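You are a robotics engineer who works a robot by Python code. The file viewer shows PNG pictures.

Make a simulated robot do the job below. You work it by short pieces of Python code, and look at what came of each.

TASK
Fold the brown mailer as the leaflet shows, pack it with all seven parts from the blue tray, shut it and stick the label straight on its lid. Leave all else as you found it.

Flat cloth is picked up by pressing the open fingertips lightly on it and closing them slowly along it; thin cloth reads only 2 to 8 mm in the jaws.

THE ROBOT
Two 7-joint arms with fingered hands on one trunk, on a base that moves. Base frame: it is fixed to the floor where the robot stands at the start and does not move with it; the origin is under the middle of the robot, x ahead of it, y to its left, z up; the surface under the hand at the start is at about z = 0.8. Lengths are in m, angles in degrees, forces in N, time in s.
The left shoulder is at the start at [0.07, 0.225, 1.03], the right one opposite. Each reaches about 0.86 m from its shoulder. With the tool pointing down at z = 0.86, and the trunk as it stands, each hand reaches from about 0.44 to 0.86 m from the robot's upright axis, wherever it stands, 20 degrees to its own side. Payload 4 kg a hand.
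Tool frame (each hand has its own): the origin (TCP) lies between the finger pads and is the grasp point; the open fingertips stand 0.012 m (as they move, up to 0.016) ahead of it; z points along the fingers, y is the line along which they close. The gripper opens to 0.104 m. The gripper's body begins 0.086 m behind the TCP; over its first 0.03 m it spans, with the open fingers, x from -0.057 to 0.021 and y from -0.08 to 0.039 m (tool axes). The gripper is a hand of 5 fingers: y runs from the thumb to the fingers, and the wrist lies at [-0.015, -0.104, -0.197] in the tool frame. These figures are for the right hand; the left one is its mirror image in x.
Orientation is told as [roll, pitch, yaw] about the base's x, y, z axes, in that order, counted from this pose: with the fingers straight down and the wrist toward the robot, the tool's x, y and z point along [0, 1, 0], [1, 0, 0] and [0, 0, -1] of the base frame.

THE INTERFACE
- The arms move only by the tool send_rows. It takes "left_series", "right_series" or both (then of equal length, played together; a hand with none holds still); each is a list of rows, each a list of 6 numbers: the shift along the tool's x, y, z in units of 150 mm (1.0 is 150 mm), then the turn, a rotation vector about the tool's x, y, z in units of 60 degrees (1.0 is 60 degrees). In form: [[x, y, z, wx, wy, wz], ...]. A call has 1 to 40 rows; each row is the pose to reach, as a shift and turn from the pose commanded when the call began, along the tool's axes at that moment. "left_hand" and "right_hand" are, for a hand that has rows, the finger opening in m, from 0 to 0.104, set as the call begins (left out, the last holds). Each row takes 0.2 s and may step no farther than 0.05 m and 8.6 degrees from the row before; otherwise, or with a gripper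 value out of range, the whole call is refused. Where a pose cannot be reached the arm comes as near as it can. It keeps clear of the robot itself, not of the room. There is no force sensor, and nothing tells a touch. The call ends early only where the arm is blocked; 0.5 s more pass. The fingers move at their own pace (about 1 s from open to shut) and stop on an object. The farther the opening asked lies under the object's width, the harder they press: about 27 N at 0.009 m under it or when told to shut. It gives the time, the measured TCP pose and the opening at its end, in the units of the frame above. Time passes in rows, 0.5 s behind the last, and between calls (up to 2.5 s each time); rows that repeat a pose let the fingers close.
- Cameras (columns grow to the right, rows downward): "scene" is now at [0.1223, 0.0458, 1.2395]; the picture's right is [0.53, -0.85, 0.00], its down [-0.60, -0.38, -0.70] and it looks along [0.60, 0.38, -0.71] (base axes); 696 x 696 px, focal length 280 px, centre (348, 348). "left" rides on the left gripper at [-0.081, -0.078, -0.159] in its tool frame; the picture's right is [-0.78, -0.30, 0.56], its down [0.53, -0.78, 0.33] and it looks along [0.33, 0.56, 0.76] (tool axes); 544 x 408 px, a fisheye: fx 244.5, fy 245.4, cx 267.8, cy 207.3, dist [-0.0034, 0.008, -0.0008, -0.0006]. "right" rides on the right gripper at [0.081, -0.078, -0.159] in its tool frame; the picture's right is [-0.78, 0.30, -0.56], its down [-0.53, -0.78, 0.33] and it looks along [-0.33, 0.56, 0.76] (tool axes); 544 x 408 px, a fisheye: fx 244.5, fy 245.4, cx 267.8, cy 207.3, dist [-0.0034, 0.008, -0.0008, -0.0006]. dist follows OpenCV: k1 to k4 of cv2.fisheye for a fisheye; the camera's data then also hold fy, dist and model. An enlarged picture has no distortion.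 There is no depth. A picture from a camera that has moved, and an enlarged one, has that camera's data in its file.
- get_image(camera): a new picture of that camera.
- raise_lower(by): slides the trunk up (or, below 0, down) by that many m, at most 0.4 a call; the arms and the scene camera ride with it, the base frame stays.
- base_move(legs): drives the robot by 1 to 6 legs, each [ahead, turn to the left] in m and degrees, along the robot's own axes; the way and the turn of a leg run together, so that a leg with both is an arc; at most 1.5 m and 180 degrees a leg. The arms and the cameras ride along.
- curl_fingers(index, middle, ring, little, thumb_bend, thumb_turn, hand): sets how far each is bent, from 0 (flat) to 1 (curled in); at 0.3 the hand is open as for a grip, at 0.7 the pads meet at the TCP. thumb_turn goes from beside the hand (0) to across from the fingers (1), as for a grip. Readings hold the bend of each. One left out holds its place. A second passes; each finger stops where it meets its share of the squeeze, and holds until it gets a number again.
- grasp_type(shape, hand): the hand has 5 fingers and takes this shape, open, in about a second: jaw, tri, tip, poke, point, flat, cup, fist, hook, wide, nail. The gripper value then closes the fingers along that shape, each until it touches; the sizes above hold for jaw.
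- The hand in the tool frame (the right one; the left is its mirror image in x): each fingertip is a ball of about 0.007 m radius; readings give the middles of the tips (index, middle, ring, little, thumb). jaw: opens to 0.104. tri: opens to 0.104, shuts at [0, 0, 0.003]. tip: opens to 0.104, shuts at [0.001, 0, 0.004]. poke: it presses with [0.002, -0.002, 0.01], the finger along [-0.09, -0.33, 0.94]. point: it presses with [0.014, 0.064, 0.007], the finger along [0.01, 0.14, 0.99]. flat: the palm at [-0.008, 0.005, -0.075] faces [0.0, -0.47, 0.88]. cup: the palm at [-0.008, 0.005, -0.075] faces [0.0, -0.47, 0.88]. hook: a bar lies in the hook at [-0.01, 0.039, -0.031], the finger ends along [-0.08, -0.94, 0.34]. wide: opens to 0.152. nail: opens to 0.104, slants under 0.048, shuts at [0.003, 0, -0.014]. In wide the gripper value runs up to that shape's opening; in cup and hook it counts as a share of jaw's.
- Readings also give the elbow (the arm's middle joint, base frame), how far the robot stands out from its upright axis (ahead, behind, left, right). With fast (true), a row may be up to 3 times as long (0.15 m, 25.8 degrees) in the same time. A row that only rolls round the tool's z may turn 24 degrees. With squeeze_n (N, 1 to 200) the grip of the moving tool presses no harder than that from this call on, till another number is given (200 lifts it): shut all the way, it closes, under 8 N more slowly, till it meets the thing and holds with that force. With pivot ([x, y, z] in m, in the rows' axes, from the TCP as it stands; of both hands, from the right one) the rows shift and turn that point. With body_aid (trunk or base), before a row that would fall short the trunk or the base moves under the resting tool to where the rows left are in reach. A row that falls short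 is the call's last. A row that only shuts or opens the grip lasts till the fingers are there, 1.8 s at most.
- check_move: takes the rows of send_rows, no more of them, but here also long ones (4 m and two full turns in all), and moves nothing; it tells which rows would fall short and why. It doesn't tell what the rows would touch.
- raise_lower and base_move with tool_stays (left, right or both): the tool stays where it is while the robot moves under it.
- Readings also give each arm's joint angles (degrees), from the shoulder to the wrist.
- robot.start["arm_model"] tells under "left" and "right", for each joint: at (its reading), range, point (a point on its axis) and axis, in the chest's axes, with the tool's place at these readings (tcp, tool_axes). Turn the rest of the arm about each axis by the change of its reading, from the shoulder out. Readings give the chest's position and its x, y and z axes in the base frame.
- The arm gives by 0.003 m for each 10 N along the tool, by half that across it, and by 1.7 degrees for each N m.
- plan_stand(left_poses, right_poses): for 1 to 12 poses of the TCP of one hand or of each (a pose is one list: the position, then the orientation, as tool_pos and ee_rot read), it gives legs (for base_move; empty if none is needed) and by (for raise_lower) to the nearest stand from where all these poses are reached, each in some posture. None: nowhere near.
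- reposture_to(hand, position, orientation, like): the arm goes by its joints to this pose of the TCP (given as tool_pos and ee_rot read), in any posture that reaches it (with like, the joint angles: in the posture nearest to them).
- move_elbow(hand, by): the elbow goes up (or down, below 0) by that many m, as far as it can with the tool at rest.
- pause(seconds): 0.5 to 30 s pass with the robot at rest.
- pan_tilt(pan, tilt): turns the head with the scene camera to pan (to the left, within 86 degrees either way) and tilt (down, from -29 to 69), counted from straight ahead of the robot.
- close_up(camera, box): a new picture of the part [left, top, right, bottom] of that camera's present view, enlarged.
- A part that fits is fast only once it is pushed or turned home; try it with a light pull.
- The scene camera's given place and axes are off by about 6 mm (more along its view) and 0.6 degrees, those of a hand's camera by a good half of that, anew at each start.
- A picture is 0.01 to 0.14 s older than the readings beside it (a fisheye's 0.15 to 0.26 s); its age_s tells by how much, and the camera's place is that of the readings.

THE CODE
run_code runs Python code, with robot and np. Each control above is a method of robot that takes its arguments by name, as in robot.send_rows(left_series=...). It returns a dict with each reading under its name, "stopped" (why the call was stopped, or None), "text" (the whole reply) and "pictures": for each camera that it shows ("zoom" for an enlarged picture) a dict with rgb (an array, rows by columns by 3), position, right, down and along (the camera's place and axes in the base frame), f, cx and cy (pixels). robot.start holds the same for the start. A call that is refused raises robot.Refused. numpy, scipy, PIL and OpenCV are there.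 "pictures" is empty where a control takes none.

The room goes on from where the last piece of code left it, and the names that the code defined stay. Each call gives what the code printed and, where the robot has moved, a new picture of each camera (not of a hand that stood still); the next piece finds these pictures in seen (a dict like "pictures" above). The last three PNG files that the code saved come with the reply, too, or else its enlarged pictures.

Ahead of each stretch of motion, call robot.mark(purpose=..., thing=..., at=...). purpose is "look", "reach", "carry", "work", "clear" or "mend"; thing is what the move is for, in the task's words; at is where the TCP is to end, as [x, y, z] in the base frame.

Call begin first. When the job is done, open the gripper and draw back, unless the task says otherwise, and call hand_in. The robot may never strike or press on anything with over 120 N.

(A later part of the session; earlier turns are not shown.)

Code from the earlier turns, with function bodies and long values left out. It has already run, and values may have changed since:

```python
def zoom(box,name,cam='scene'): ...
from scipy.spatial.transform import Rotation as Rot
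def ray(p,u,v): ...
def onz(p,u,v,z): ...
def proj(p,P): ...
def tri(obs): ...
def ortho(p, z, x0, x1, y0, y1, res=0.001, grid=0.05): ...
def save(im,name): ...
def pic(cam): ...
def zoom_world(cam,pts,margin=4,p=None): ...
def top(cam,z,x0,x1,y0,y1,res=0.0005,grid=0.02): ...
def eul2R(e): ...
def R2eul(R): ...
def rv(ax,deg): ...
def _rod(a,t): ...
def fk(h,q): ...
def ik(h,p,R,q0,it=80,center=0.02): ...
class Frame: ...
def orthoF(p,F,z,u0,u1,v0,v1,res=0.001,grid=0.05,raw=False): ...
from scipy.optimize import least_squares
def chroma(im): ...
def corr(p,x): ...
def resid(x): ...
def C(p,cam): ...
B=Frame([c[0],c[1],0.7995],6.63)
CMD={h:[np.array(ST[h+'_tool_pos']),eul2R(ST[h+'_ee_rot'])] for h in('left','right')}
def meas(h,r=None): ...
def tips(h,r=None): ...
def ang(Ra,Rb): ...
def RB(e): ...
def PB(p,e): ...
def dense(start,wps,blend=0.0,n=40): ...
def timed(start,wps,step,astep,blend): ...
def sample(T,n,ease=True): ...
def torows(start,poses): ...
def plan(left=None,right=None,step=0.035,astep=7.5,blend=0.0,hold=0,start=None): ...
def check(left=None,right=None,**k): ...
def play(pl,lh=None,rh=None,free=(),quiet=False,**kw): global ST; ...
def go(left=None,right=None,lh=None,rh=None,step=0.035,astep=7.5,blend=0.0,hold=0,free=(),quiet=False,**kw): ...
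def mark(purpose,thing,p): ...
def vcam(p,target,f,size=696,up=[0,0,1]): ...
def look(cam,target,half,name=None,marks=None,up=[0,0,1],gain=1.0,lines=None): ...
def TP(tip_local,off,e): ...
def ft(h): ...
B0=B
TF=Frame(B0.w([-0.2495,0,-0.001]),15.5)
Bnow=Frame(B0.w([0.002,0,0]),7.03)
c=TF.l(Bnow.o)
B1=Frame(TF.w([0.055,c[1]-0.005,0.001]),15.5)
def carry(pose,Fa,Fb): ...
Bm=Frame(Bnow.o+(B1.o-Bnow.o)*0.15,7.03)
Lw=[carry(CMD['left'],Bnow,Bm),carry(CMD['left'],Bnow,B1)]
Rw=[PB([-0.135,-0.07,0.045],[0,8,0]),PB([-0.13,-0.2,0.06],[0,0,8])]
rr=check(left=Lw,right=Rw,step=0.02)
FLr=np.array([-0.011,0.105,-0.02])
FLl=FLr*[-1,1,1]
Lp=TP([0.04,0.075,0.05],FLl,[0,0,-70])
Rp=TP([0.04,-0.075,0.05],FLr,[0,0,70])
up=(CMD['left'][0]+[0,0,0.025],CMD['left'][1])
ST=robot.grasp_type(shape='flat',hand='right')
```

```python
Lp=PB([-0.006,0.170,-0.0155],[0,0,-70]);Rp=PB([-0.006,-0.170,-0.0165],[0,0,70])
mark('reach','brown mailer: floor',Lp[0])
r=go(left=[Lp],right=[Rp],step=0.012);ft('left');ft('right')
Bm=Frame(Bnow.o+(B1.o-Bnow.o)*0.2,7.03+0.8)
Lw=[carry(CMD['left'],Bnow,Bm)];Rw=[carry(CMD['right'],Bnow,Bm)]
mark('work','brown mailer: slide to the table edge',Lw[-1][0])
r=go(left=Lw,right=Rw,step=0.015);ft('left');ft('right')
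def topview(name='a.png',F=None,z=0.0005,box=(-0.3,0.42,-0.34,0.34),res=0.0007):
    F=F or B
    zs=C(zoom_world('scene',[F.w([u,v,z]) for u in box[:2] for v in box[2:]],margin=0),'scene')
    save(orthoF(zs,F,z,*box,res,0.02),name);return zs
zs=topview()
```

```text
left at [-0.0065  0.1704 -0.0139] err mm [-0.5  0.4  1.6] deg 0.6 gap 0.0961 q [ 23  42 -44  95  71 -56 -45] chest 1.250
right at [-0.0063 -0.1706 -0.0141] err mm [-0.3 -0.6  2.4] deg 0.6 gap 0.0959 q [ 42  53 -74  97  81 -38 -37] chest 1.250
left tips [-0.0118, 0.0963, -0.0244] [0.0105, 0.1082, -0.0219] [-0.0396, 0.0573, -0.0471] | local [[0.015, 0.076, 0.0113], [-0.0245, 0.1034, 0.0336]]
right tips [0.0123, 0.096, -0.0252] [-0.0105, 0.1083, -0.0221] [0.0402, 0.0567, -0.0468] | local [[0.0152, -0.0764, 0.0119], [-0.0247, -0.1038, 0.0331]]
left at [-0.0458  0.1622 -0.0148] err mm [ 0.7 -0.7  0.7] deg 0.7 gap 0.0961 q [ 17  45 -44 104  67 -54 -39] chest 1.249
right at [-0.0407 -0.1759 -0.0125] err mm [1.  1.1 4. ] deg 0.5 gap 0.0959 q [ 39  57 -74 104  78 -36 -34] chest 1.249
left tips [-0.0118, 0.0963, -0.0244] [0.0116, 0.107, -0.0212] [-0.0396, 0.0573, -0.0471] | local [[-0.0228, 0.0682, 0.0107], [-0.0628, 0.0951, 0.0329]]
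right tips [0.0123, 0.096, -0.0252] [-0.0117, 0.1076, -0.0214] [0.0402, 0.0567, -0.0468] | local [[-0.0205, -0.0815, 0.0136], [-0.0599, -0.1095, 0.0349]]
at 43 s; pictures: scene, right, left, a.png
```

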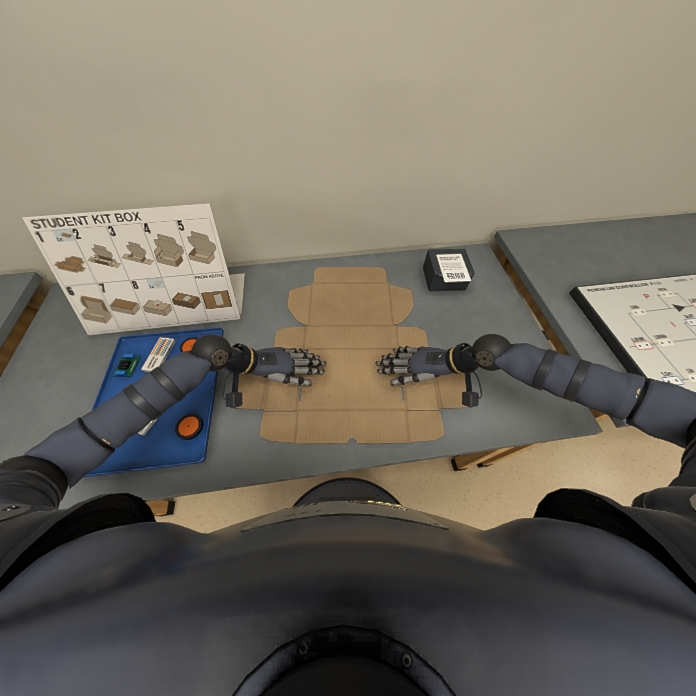

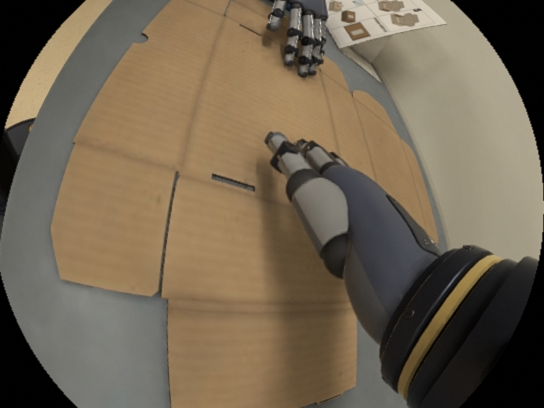

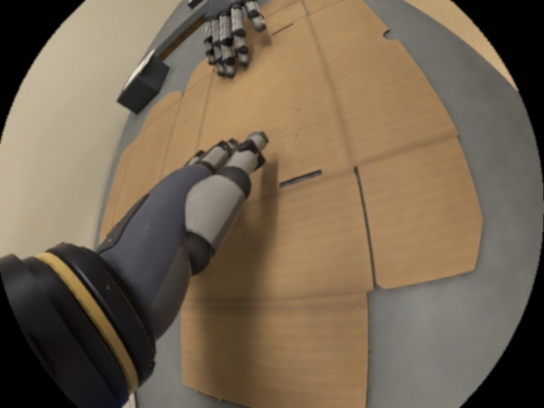

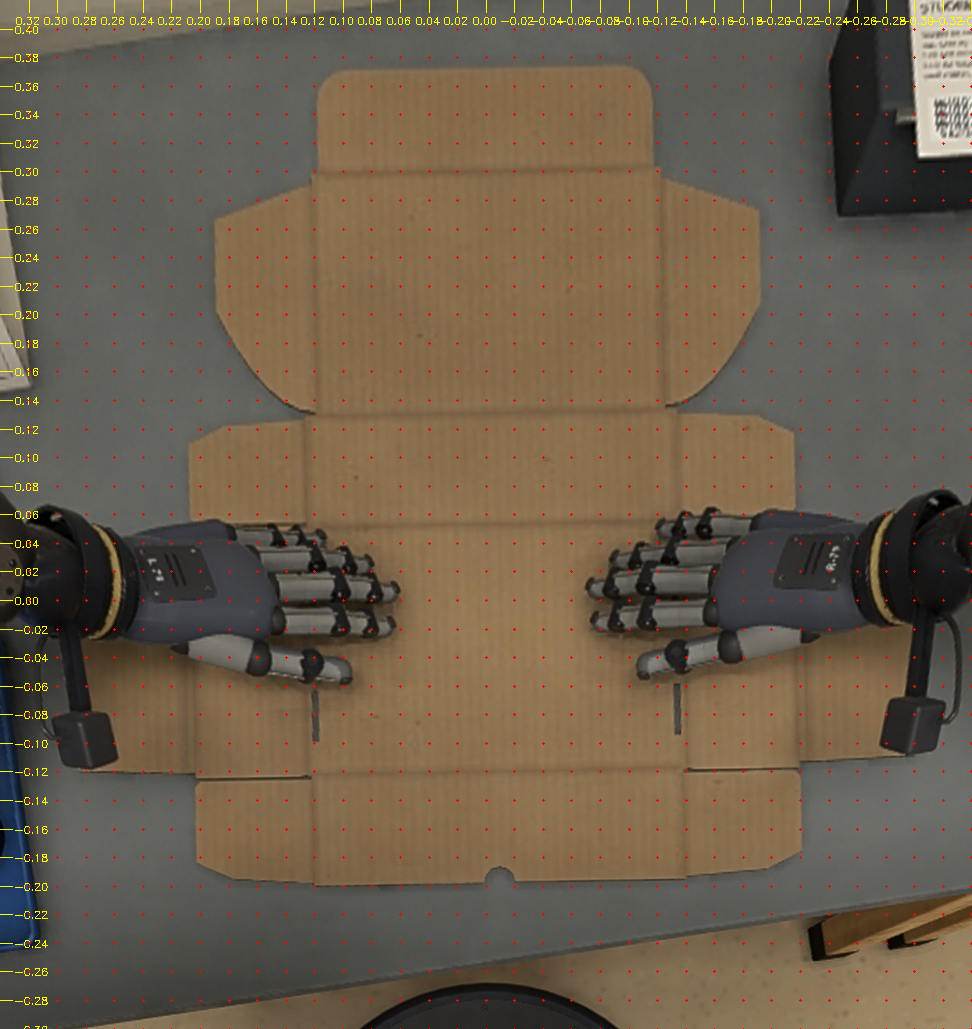

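```python
Bnow=Frame(B0.w([-0.0335,-0.0055,0]),7.83)
Lw=[carry(CMD['left'],Bnow,B1)];Rw=[carry(CMD['right'],Bnow,B1)]
rr=check(left=Lw,right=Rw,step=0.02)
if 'every row is in reach' in rr['text']:
    mark('work','brown mailer: slide to the table edge',Lw[-1][0])
    r=go(left=Lw,right=Rw,step=0.02);ft('left');ft('right')
    B=B1;zs=topview(box=(-0.2,0.44,-0.38,0.38))
```

```text
12 rows; every row is in reach
left fingertips at the last pose, as now bent (base frame): [[0.326, 0.299, 0.808], [0.352, 0.303, 0.805], [0.364, 0.324, 0.808], [0.369, 0.356, 0.818], [0.281, 0.315, 0.831]]
right fingertips at the last pose, as now bent (base frame): [[0.366, 0.153, 0.809], [0.389, 0.162, 0.805], [0.411, 0.151, 0.808], [0.43, 0.126, 0.82], [0.334, 0.117, 0.831]]
left at [-0.2214  0.1291 -0.0142] err mm [ 2.4 -1.3  1.3] deg 1.3 gap 0.0961 q [-15  52 -41 131  30 -45  -9] chest 1.250
right at [-0.1728 -0.2052 -0.0135] err mm [0.8 0.7 3. ] deg 0.9 gap 0.0959 q [ 30  72 -81 121  72 -26 -37] chest 1.250
left tips [-0.0118, 0.0963, -0.0244] [0.0105, 0.1064, -0.0191] [-0.0396, 0.0573, -0.0471] | local [[-0.1855, 0.0395, 0.0122], [-0.229, 0.0606, 0.034]]
right tips [0.0123, 0.096, -0.0252] [-0.0112, 0.1069, -0.0199] [0.0402, 0.0567, -0.0468] | local [[-0.1651, -0.1091, 0.013], [-0.2007, -0.142, 0.034]]
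at 45 s; pictures: scene, right, left, a.png
```

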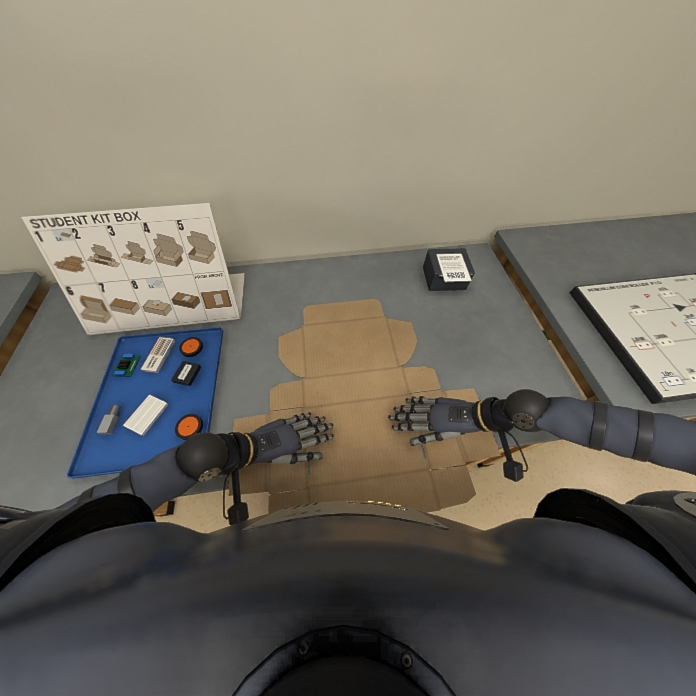

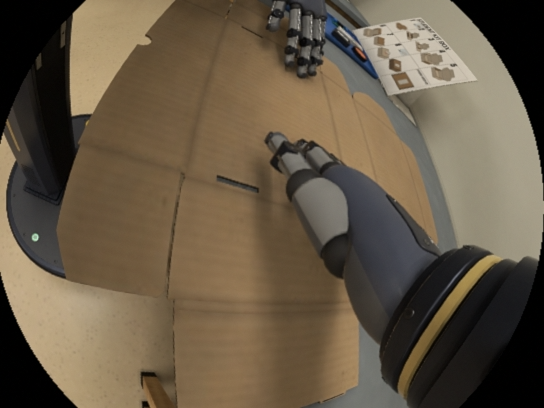

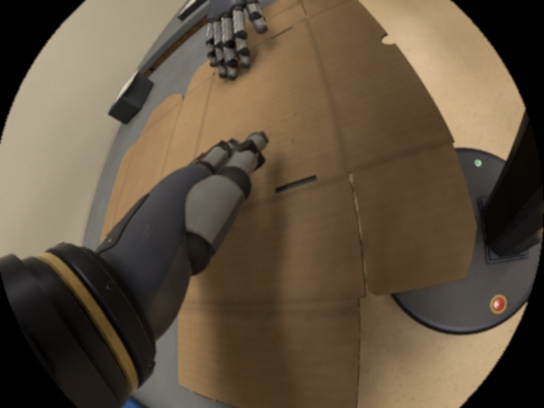

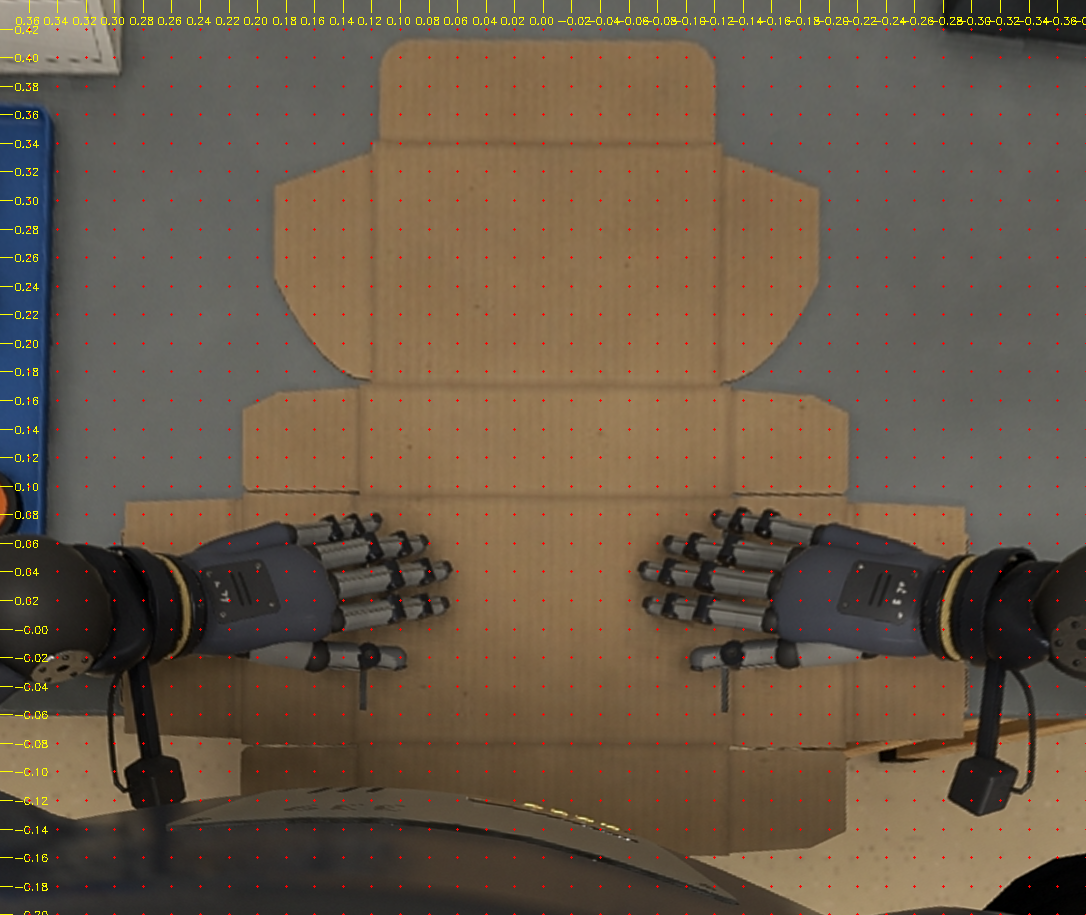

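```python
Lw=[(CMD['left'][0]+B.R@[-0.008,0,0],CMD['left'][1])];Rw=[(CMD['right'][0]+B.R@[-0.008,0,0],CMD['right'][1])]
r=go(left=Lw,right=Rw,step=0.005,quiet=True)
def simlegs(p,hd,legs):
    p=np.array(p[:2],float)
    for a,t in legs:
        for k in range(50):
            hd+=t/100;p+=a/50*np.array([np.cos(np.radians(hd)),np.sin(np.radians(hd))]);hd+=t/100
    return p,hd
cp=ST['chest position'];hd=np.degrees(np.arctan2(ST['chest axes'][0][1],ST['chest axes'][0][0]))
legs=[[-0.10,27],[-0.095,-19.3]]
p,h2=simlegs(cp,hd,legs);print(B.l(cp),B.l([*p,0.8]),h2)
mark('work','brown mailer: make room before the front wall',CMD['left'][0])
r=robot.base_move(legs=legs,tool_stays='both');ST=r;print(r['text'])
for h in CMD: print(h,(meas(h)[0]-CMD[h][0])@B.R,ang(meas(h)[1],CMD[h][1]))
zs=topview(box=(-0.2,0.44,-0.38,0.38))
```

```text
[-0.2681  0.0752  0.4502] [-0.4599  0.0494  0.0005] 15.493034115286411
time_s: 50.7
left_tool_pos: [0.2759, 0.3821, 0.7866]
left_ee_rot: [0.4, -1.2, -54.6]
left_finger_gap: 0.0961
left_shape: flat
left_bend: [0.0, 0.01, 0.0, 0.02, 0.7, 0.0]
left_fingertips: [[-0.0118, 0.0963, -0.0244], [0.0117, 0.1051, -0.0198], [0.0336, 0.0971, -0.0238], [0.0555, 0.0737, -0.0328], [-0.0396, 0.0573, -0.0471]]
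left_joint angles: [18.9, 28.3, -54.7, 108.3, 51.2, -62.0, -33.2]
left_elbow: [-0.0592, 0.6014, 0.9719]
right_tool_pos: [0.3614, 0.058, 0.7863]
right_ee_rot: [-0.1, -1.2, 85.1]
right_finger_gap: 0.0959
right_shape: flat
right_bend: [0.0, 0.0, 0.0, 0.0, 0.32, 0.0]
right_fingertips: [[0.0123, 0.096, -0.0252], [-0.0097, 0.1075, -0.0207], [-0.0334, 0.0991, -0.0239], [-0.055, 0.0748, -0.0362], [0.0402, 0.0567, -0.0468]]
right_joint angles: [20.1, 89.2, -83.1, 119.9, 69.8, -2.0, -26.2]
right_elbow: [0.3325, -0.2379, 1.2265]
trunk travel left (down, up): [-0.744, 0.196]
robot x, y, heading: [-0.0245, 0.196, 31.2]
stands out: [0.42, 0.27, 0.443, 0.62]
chest position: [-0.0241, 0.1972, 1.2494]
chest axes: [[0.8574, 0.5146, 0.0004], [-0.5146, 0.8574, -0.0007], [-0.0007, 0.0004, 1.0]]
head pan, tilt: [0.0, 58.1]
cut short: leg 1
left [ 0.0024 -0.001   0.0026] 1.3009626320666159
right [0.0006 0.0038 0.0033] 1.2041593060955036
at 51 s; pictures: scene, right, left, a.png
```

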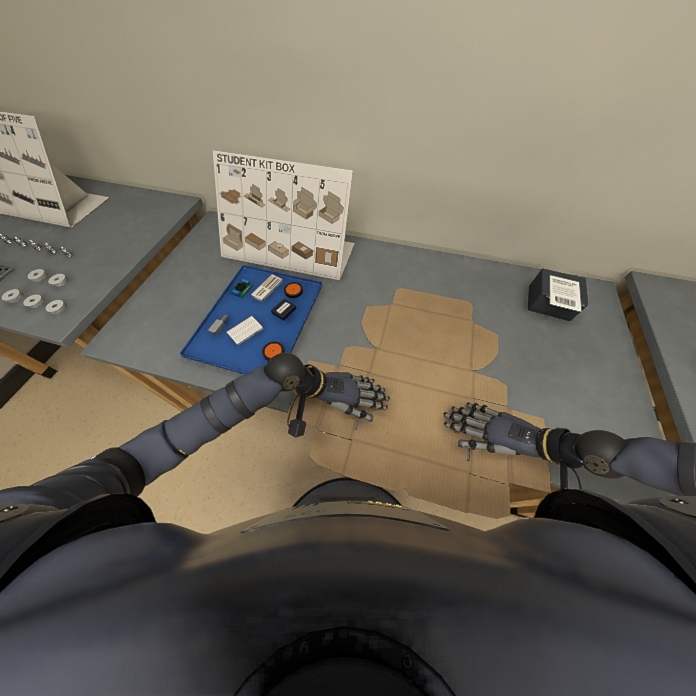

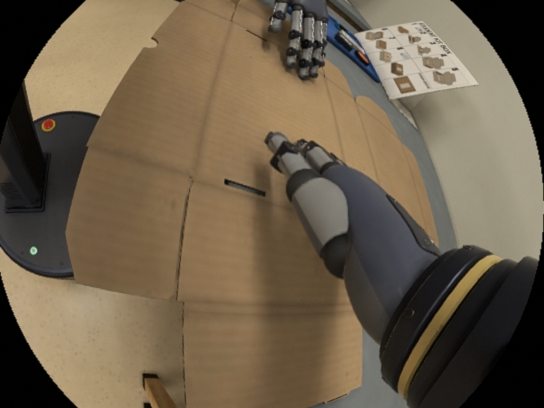

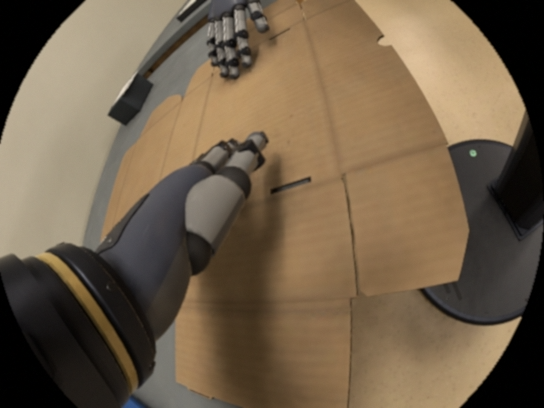

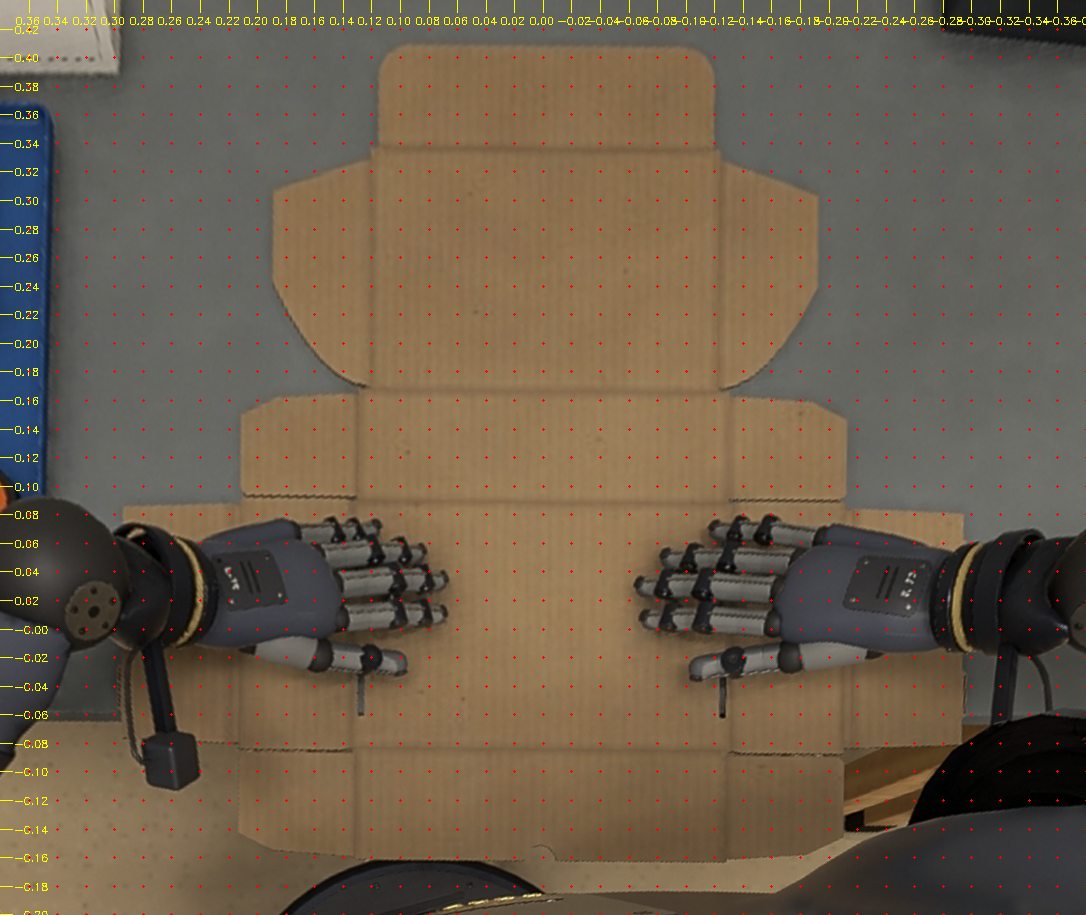

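```python
Rw=[(CMD['right'][0]+[0,0,0.03],CMD['right'][1]),PB([0.03,-0.13,0.07],[0,0,35])]
mark('clear','brown mailer',Rw[-1][0])
r=go(right=Rw,blend=0.02)
cp=ST['chest position'];hd=np.degrees(np.arctan2(ST['chest axes'][0][1],ST['chest axes'][0][0]))
legs=[[-0.125,15.5-hd]]
p,h2=simlegs(cp,hd,legs);print(B.l(cp),B.l([*p,0.8]),h2)
def chestF(r): return Frame([*r['chest position'][:2],0],np.degrees(np.arctan2(r['chest axes'][0][1],r['chest axes'][0][0])))
Fa=chestF(ST)
mark('reach','brown mailer: front wall',B.w([-0.15,-0.17,0.07]))
r=robot.base_move(legs=legs,tool_stays='left');ST=r;print(r['text'])
CMD['right']=list(meas('right'))
print((meas('left')[0]-CMD['left'][0])@B.R,B.l(CMD['right'][0]))
zs=topview(box=(-0.2,0.44,-0.38,0.38))
```

```text
right at [ 0.0298 -0.1297  0.0743] err mm [-0.2  0.3  4.3] deg 1.3 gap 0.0959 q [  60   93 -110  139    7  -34   69] chest 1.249
[-0.3532  0.0683  0.4493] [-0.4766  0.0515  0.0005] 15.500000000000163
time_s: 56.6
left_tool_pos: [0.2786, 0.3813, 0.7873]
left_ee_rot: [0.3, -1.3, -54.6]
left_finger_gap: 0.0961
left_shape: flat
left_bend: [0.0, 0.0, 0.0, 0.03, 0.7, 0.0]
left_fingertips: [[-0.0118, 0.0963, -0.0244], [0.0115, 0.1076, -0.0198], [0.0336, 0.0971, -0.0238], [0.0548, 0.074, -0.033], [-0.0396, 0.0573, -0.0471]]
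left_joint angles: [22.5, 36.0, -44.1, 97.0, 62.9, -57.1, -37.7]
left_elbow: [-0.0651, 0.5911, 0.9998]
right_tool_pos: [0.2445, -0.0489, 0.8725]
right_ee_rot: [0.7, -1.2, 34.7]
right_finger_gap: 0.0959
right_shape: flat
right_bend: [0.0, 0.0, 0.0, 0.0, 0.32, 0.0]
right_fingertips: [[0.0123, 0.096, -0.0252], [-0.0109, 0.1057, -0.0193], [-0.0334, 0.0991, -0.0239], [-0.055, 0.0748, -0.0362], [0.0402, 0.0567, -0.0468]]
right_joint angles: [59.9, 92.3, -109.9, 138.8, 6.7, -34.5, 69.5]
right_elbow: [0.0802, -0.3689, 1.2402]
trunk travel left (down, up): [-0.744, 0.196]
robot x, y, heading: [-0.1386, 0.1432, 15.3]
stands out: [0.547, 0.27, 0.489, 0.624]
chest position: [-0.1375, 0.1481, 1.2493]
chest axes: [[0.964, 0.2658, -0.0002], [-0.2658, 0.964, 0.0001], [0.0002, 0.0, 1.0]]
head pan, tilt: [0.0, 58.1]
[ 0.0048 -0.0025  0.0033] [-0.1604 -0.2393  0.073 ]
at 57 s; pictures: scene, right, a.png
```

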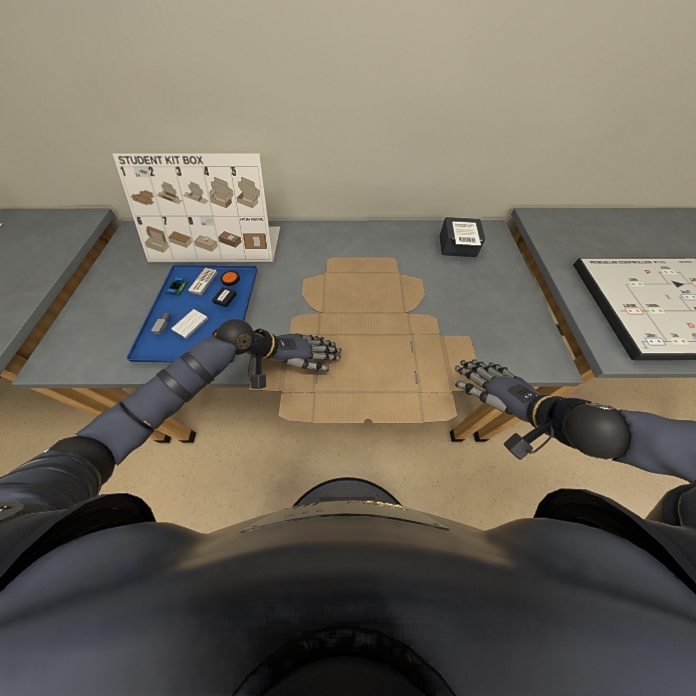

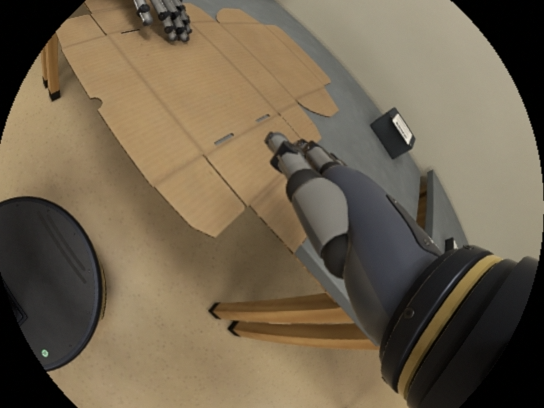

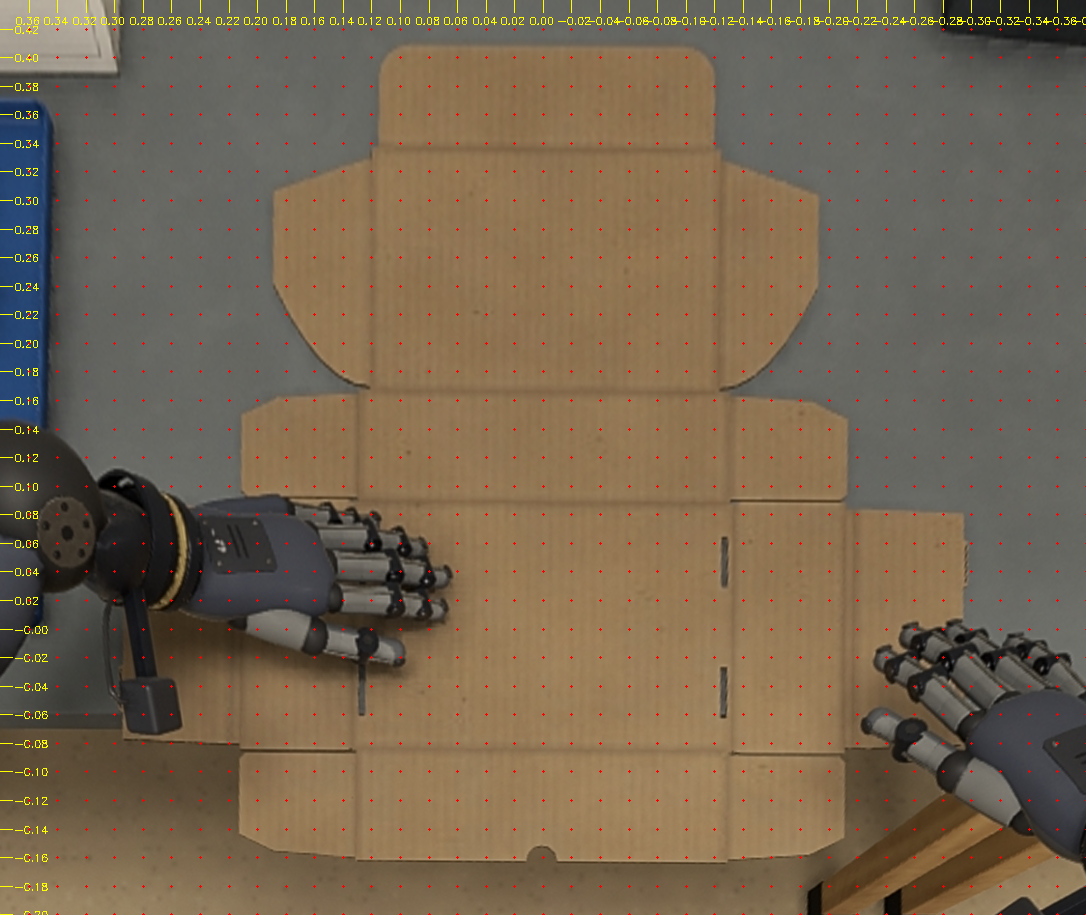

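```python
B=Frame(B1.w([0.003,0,0]),15.2)
CMD['left']=list(meas('left'));print(B.l(CMD['left'][0]),R2eul(B.R.T@CMD['left'][1]))
def flat_spheres(h):
    T=np.array([[0.0123,0.096,-0.0252],[-0.0109,0.1057,-0.0193],[-0.0334,0.0991,-0.0239],[-0.055,0.0748,-0.0362]])
    K=np.array([[0.008,0.033,-0.059],[-0.011,0.035,-0.057],[-0.028,0.033,-0.059],[-0.045,0.026,-0.063]])
    S=[]
    for t,k in zip(T,K):
        d=(t-k)/np.linalg.norm(t-k)
        for s in np.arange(-0.004,np.linalg.norm(t-k),0.004): S.append([*(t-d*s),0.0072 if s<0.01 else 0.009])
    t=np.array([0.0402,0.0567,-0.0468]);k=np.array([0.02,-0.025,-0.095]);d=(t-k)/np.linalg.norm(t-k)
    for s in np.arange(-0.004,0.09,0.005): S.append([*(t-d*s),0.008 if s<0.04 else 0.014])
    S=np.array(S)
    if h=='left': S[:,0]*=-1
    return S
def push_pose(S,ref,R,hinge,d,n,rad,length,gap=0.0):
    """mailer-frame hinge point, panel direction d, normal n of the pushed face; ref tip at radius rad, hand just touching"""
    Rl=B.R.T@R;off=(S[:,:3]-ref)@Rl.T
    r=rad+off@d;h=off@n
    over=np.maximum(0,r-length);ok=over<S[:,3]
    need=np.sqrt(np.maximum(S[ok,3]**2-over[ok]**2,0))-h[ok]
    P=np.array(hinge)+rad*d+(need.max()+0.001+gap)*n
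    return (B.w(P)-R@ref,R)
SR=flat_spheres('right');SL=flat_spheres('left');MR=np.array([-0.0109,0.1057,-0.0193]);ML=MR*[-1,1,1]
def frontpose(th,gap=0.0,rad=0.062):
    t=np.radians(th);R=RB([0,np.interp(th,[0,60,130],[-8,0,15]),35])
    return push_pose(SR,MR,R,[-0.0865,-0.03,-0.0008],np.array([-np.cos(t),0,np.sin(t)]),np.array([-np.sin(t),0,-np.cos(t)]),rad,0.078,gap)
def relq(h,pose,q0=None):
    F=chestF(ST);cz=ST['chest position'][2]
    q,er,mg,P=ik(h,F.l(pose[0])-[0,0,cz],F.R.T@pose[1],q0 if q0 is not None else ST[h+'_joint angles'])
    return q,er,mg,B.l(F.w(P+[0,0,cz]))
for th in(0,30,60,90,120):
    ps=frontpose(th);q,er,mg,P=relq('right',ps,[40,40,-70,100,60,-50,0]);print(th,B.l(ps[0]+ps[1]@MR),q.round(),round(er,4),round(mg),'wrist',P[5])
p0=frontpose(0,0.008)
sh=lambda ps,d:(ps[0]+B.R@np.array(d,float),ps[1])
Rw=[sh(p0,[-0.05,-0.06,0.06]),sh(p0,[-0.045,-0.02,0.0]),p0]
check(right=Rw+[frontpose(t) for t in range(0,121,10)],blend=0.015)
```

```text
[-0.0165  0.1661 -0.0122] [  0.3  -1.3 -69.8]
0 [-0.1485 -0.03   -0.0298] [-12.  54. -62. 123. -29. -38.  61.] 0.0 21 wrist [-0.337  -0.1669  0.1171]
30 [-0.1507 -0.03    0.0121] [ -6.  58. -65. 134. -18. -48.  54.] 0.0 10 wrist [-0.3303 -0.1607  0.1749]
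60 [-0.1337 -0.03    0.0435] [  1.  59. -64. 141.  -4. -58.  48.] 0.0 3 wrist [-0.3036 -0.1539  0.2214]
90 [-0.1055 -0.03    0.0612] [ 17.  57. -66. 143.  15. -70.  45.] 0.0 1 wrist [-0.258  -0.1417  0.2615]
120 [-0.0695 -0.03    0.061 ] [ 35.  54. -73. 137.  31. -75.  45.] 0.0 7 wrist [-0.2026 -0.1282  0.2812]
16 rows; every row is in reach
right fingertips at the last pose, as now bent (base frame): [[0.257, 0.186, 0.869], [0.28, 0.178, 0.861], [0.292, 0.159, 0.867], [0.297, 0.13, 0.884], [0.214, 0.179, 0.899]]
at 57 s; pictures: scene
```

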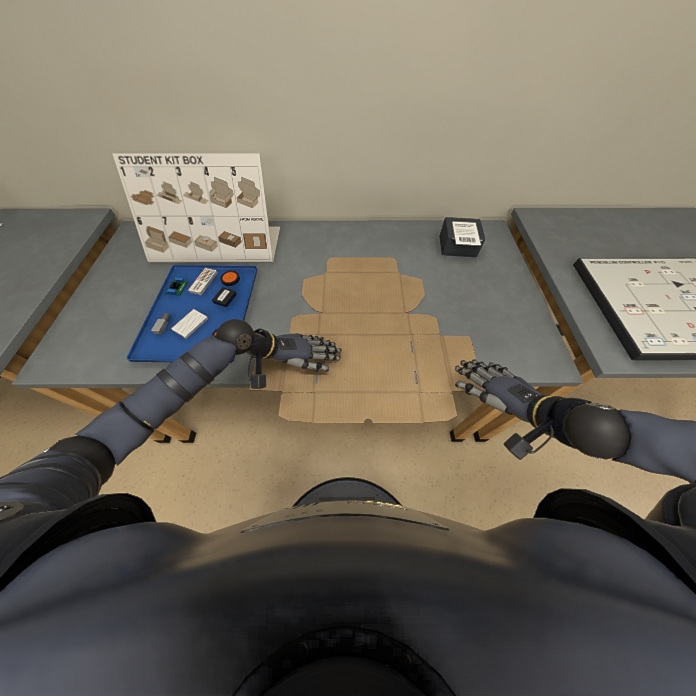

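```python
def frontpose(th,gap=0.0,rad=0.062):
    t=np.radians(th);R=RB([0,np.interp(th,[0,60,130],[-8,0,15]),40])
    return push_pose(SR,MR,R,[-0.0865,0.015,-0.0008],np.array([-np.cos(t),0,np.sin(t)]),np.array([-np.sin(t),0,-np.cos(t)]),rad,0.078,gap)
p0=frontpose(0,0.008)
Rw=[sh(p0,[-0.055,-0.03,0.06]),sh(p0,[-0.055,-0.01,0.0]),p0]
arc=[frontpose(t) for t in range(0,116,5)]
rr=check(right=Rw+arc,blend=0.012)
if 'every row is in reach' in rr['text']:
    mark('reach','brown mailer: front wall',p0[0])
    r=go(left=[sh(CMD['left'],[0,0,-0.004])],right=Rw,blend=0.012,free=('right',));ft('left')
    mark('work','brown mailer: front wall',arc[-1][0])
    r=go(right=arc,step=0.015);ft('left');ft('right')
    qa=look('left',B.w([-0.07,-0.03,0.03]),0.12,'a.png',gain=1.3)
```

```text
17 rows; every row is in reach
right fingertips at the last pose, as now bent (base frame): [[0.237, 0.226, 0.871], [0.261, 0.219, 0.863], [0.275, 0.201, 0.869], [0.281, 0.172, 0.886], [0.195, 0.214, 0.9]]
left at [-0.0182  0.167  -0.0145] err mm [-1.7  1.   1.7] deg 0.2 gap 0.0961 q [ 22  36 -44  97  63 -56 -38] chest 1.249
right at [-0.2331 -0.0435 -0.0723] err mm [ 0.5 -1.3  1.7] deg 0.1 gap 0.0959 q [  36   48 -117  120  -35  -52   90] chest 1.249
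left tips [-0.0118, 0.0963, -0.0244] [0.0115, 0.1076, -0.0198] [-0.0396, 0.0573, -0.0471] | local [[0.0036, 0.0732, 0.0123], [-0.0363, 0.1007, 0.0338]]
right at [-0.1684 -0.0462  0.0657] err mm [-2.1 -0.5 -0.2] deg 0.8 gap 0.0959 q [  69   46 -110  136   32  -66   64] chest 1.248
left tips [-0.0131, 0.0952, -0.0226] [0.0131, 0.1053, -0.0192] [-0.0396, 0.0573, -0.0471] | local [[0.0089, 0.0749, 0.0182], [-0.0305, 0.1015, 0.0401]]
right tips [0.0123, 0.096, -0.0252] [-0.0109, 0.1057, -0.0193] [0.0402, 0.0567, -0.0468] | local [[-0.1, 0.0267, 0.0698], [-0.1437, 0.0264, 0.0995]]
at 63 s; pictures: scene, right, left, a.png
```

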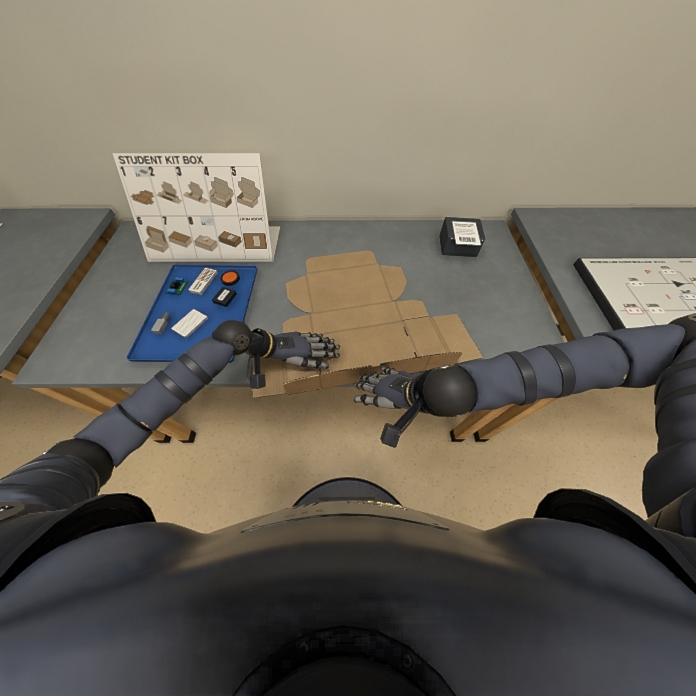

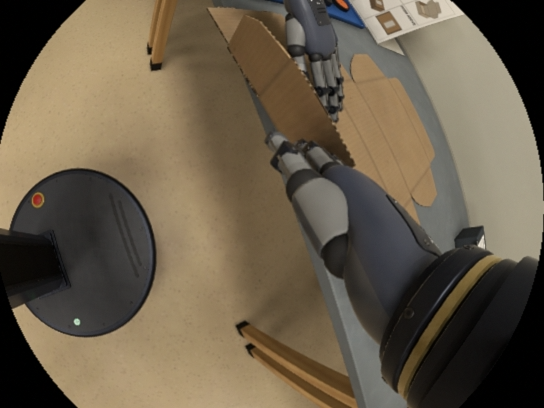

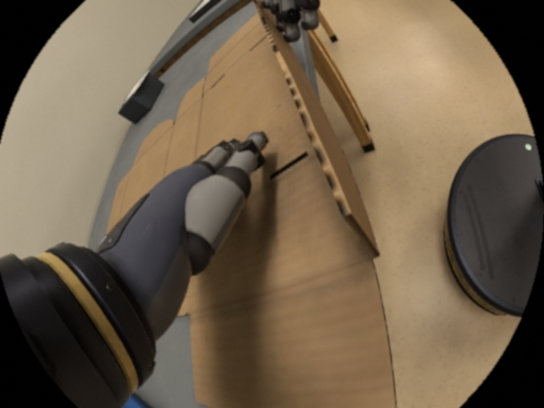

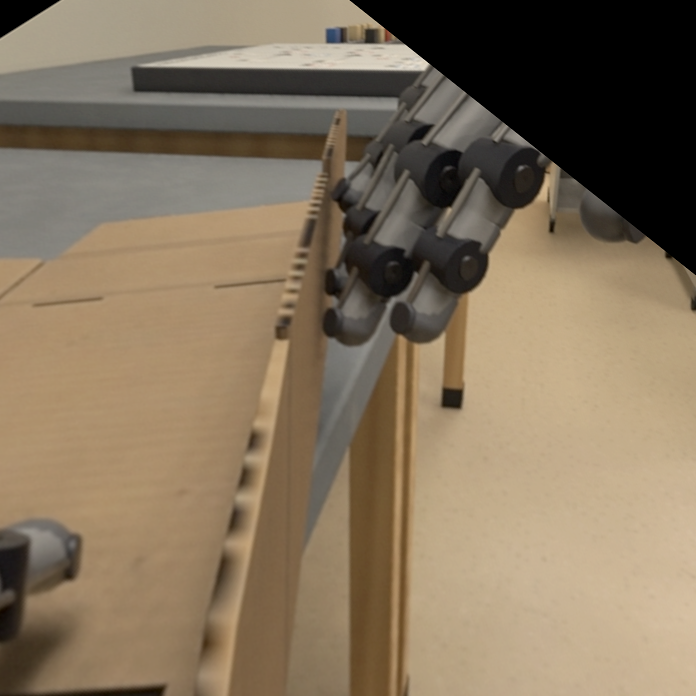

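```python
def mir(P): return [(u,-v) for u,v in P]
ear=[(0.0895,0.130),(0.0895,0.209),(0.093,0.212),(0.146,0.212),(0.158,0.187),(0.1625,0.131)]
dust=[(0.166,0.121),(0.170,0.138),(0.18,0.153),(0.2,0.17),(0.238,0.191),(0.303,0.191),(0.327,0.121)]
tk=[(0.334,0.1175),(0.385,0.1175),(0.399,0.111),(0.405,0.097)]
outer=[(-0.088,0.133),(-0.088,0.211),(0.088,0.211),(0.088,0.133)]
spc=[(-0.084,0.211),(-0.084,0.2175),(0.084,0.2175),(0.084,0.211)]
inner=[(-0.084,0.2175),(-0.081,0.294),(-0.062,0.294),(-0.06,0.297),(-0.031,0.297),(-0.029,0.294),(0.029,0.294),(0.031,0.297),(0.06,0.297),(0.062,0.294),(0.081,0.294),(0.084,0.2175)]
fe=[(-u,v) for u,v in ear]
# name: parent, hinge point, axis (positive = valley fold), outline
PAN={'floor':(None,None,None,[(-0.0865,-0.133),(-0.0865,0.133),(0.0865,0.133),(0.0865,-0.133)]),
'front':('floor',(-0.0865,0),(0,1,0),[(-0.0865,0.131),(-0.1645,0.131),(-0.1645,0.0105),(-0.154,0),(-0.1645,-0.0105),(-0.1645,-0.131),(-0.0865,-0.131)]),
'back':('floor',(0.0865,0),(0,-1,0),[(0.0865,0.131),(0.165,0.131),(0.165,-0.131),(0.0865,-0.131)]),
'lid':('back',(0.165,0),(0,-1,0),[(0.165,0.1215),(0.334,0.1215),(0.334,-0.1215),(0.165,-0.1215)]),
'tuck':('lid',(0.334,0),(0,-1,0),tk+mir(tk)[::-1])}
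for s,sg,f in(('L',1,lambda P:P),('R',-1,mir)):
    PAN['fe'+s]=('front',(0,0.130*sg),(sg,0,0),f(fe));PAN['be'+s]=('back',(0,0.130*sg),(sg,0,0),f(ear))
    PAN['du'+s]=('lid',(0,0.120*sg),(sg,0,0),f(dust));PAN['out'+s]=('floor',(0,0.133*sg),(sg,0,0),f(outer))
    PAN['sp'+s]=('out'+s,(0,0.211*sg),(sg,0,0),f(spc));PAN['in'+s]=('sp'+s,(0,0.2175*sg),(sg,0,0),f(inner))
BOX=dict(u=0,v=0,z=0,yaw=0,pitch=0,roll=0,**{k:0 for k in PAN if k!='floor'})
def ptf(name,S):
    if name=='floor':
        return Rot.from_euler('xyz',[S['roll'],S['pitch'],S['yaw']],degrees=True).as_matrix(),np.array([S['u'],S['v'],S['z']])
    par,hp,ax,_=PAN[name];R,t=ptf(par,S);h=np.array([hp[0],hp[1],-0.0008]);Ri=_rod(np.array(ax,float),np.radians(S[name]))
    return R@Ri,t+R@(h-Ri@h)
def bp(name,uv,S=None,z=0.0):
    R,t=ptf(name,S or BOX);uv=np.atleast_2d(uv)
    return B.w(np.c_[uv,np.full(len(uv),z)]@R.T+t)
def wires(S=None,only=None):
    out=[]
    for k,(a,b,c,P) in PAN.items():
        if only and k not in only: continue
        out.append(bp(k,P+P[:1],S))
    if not only or 'floor' in only:
        for su in(1,-1):
            for sv in(1,-1): out.append(bp('floor',[(su*0.028,sv*0.1267),(su*0.0635,sv*0.1267)],S))
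    return out
def fit(obs,keys,prior=None):
    """obs: (picture,u,v,panel,(fu,fv))"""
    x0=np.array([BOX[k] for k in keys],float);sc=np.array([0.001 if k in 'uvz' else 1 for k in keys])
    def f(x):
        S=dict(BOX);S.update(zip(keys,x*sc));out=[]
        for p,u,v,pn,fp in obs:
            o,d=ray(p,u,v);w=bp(pn,fp,S,-0.0004)[0]-o;out+=list((w-d*(w@d))*1e3)
        return np.r_[out,(x-x0/sc)*0.003]
    s=least_squares(f,x0/sc);BOX.update(zip(keys,s.x*sc))
    print({k:round(float(BOX[k]),4 if k in 'uvz' else 1) for k in keys},'res mm',np.linalg.norm(s.fun[:3*len(obs)].reshape(-1,3),axis=1).round(1))
qs=look('scene',B.w([0.06,0,0]),0.36,'a.png',gain=1.2)
qr=look('right',B.w([-0.02,0.1,0.03]),0.2,'b.png',gain=1.2)
ql=look('left',B.w([-0.06,0.08,0.02]),0.16,'c.png',gain=1.2)
```

```text
at 63 s; pictures: a.png, b.png, c.png
```

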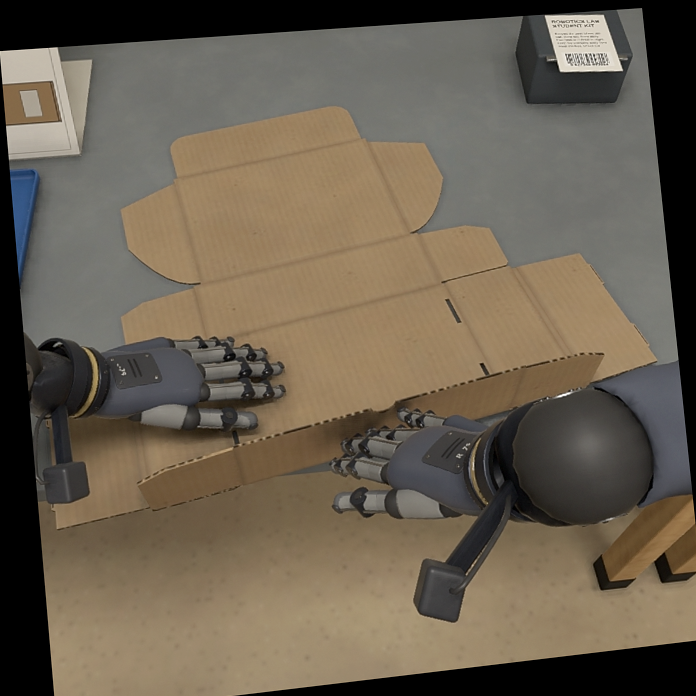

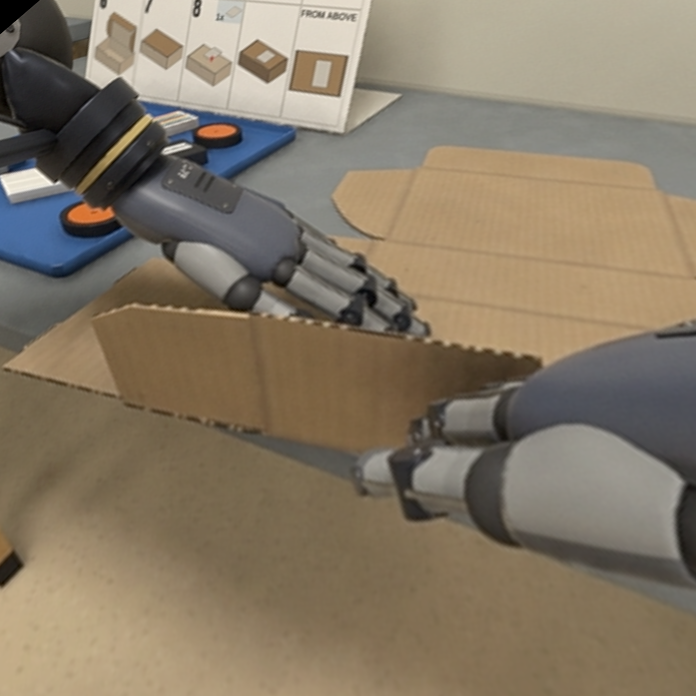

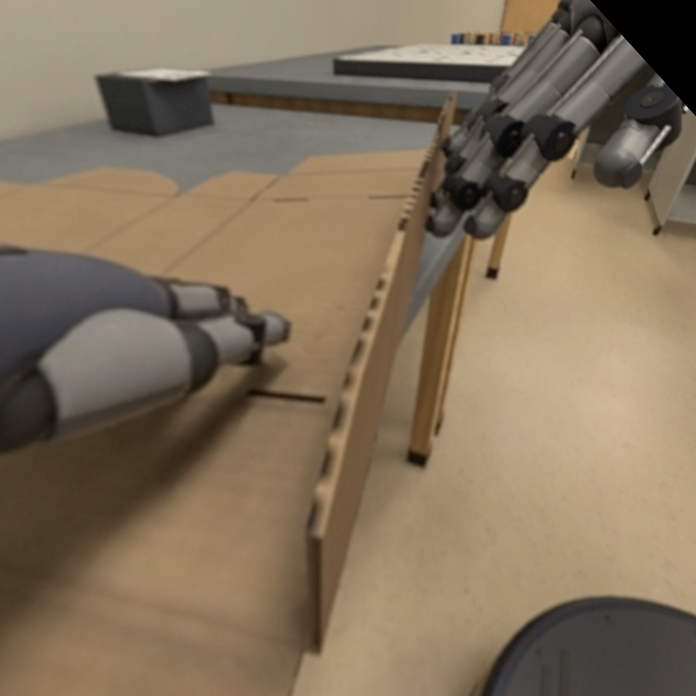

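```python
ob=[(qs,447,299,'floor',(0.0635,-0.1267)),(qs,459,322,'floor',(0.028,-0.1267)),(qs,580,254,'inR',(0.081,-0.294)),(qs,656,360,'inR',(-0.081,-0.294)),(qs,57,528,'inL',(-0.081,0.294)),
(qs,424,143,'duR',(0.303,-0.191)),(qs,121,210,'duL',(0.303,0.191)),(qs,138,483,'feL',(-0.146,0.212)),(qs,603,354,'feR',(-0.146,-0.212)),
(qr,4,368,'inL',(-0.081,0.294)),(qr,94,320,'feL',(-0.146,0.212)),(qr,132,305,'feL',(-0.158,0.187)),(qr,347,171,'duL',(0.303,0.191)),
(ql,248,394,'floor',(-0.028,0.1267)),(ql,325,401,'floor',(-0.0635,0.1267)),(ql,314,537,'feL',(-0.146,0.212)),(ql,274,200,'floor',(0.0635,-0.1267)),(ql,454,93,'feR',(-0.158,-0.187))]
fit(ob,['u','v','z','yaw','pitch','roll','front','back','feL','feR'])
print(B.l(bp('floor',[(-0.0865,0),(0.0865,0)])),B.l(bp('front',[(-0.1645,0)])))
```

```text
{'u': 0.0224, 'v': 0.0, 'z': 0.0103, 'yaw': 11.1, 'pitch': 5.6, 'roll': 0.5, 'front': 77.4, 'back': 5.2, 'feL': 2.7, 'feR': 4.7} res mm [0.6 1.3 1.3 2.1 2.6 1.8 2.1 2.4 0.9 1.6 2.1 1.4 2.3 1.7 0.7 0.4 2.5 1.9]
[[-0.0621 -0.0165  0.0188]
 [ 0.1068  0.0165  0.0018]] [[-0.0706 -0.0188  0.0955]]
at 63 s; pictures: none, as the robot has not moved
```

```python
Rw=[sh(CMD['right'],[-0.04,0,-0.008]),sh(CMD['right'],[-0.085,-0.005,-0.025])]
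mark('clear','brown mailer: front wall',Rw[-1][0])
r=go(right=Rw,step=0.02,free=('right',));ft('left');ft('right');print(B.l(meas('left')[0]),B.l(CMD['left'][0]))
qs=look('scene',B.w([0.06,0,0]),0.36,'a.png',gain=1.2)
qr=look('right',B.w([-0.02,0.1,0.03]),0.2,'b.png',gain=1.2)
ql=look('left',B.w([-0.06,0.08,0.02]),0.16,'c.png',gain=1.2)
```

```text
right at [-0.2521 -0.0493  0.0407] err mm [-0.9  1.4 -0.2] deg 0.2 gap 0.0959 q [  57   45 -116  143   12  -74   73] chest 1.251
left tips [-0.0126, 0.0954, -0.0253] [0.01, 0.1047, -0.0191] [-0.0396, 0.0573, -0.0471] | local [[0.0032, 0.0753, 0.0134], [-0.0358, 0.1023, 0.0336]]
right tips [0.0123, 0.096, -0.0252] [-0.0109, 0.1057, -0.0193] [0.0402, 0.0567, -0.0468] | local [[-0.1839, 0.0237, 0.0456], [-0.2279, 0.0233, 0.0748]]
[-0.0178  0.1683 -0.0153] [-0.0165  0.1661 -0.0162]
at 65 s; pictures: scene, right, left, a.png, b.png, c.png
```

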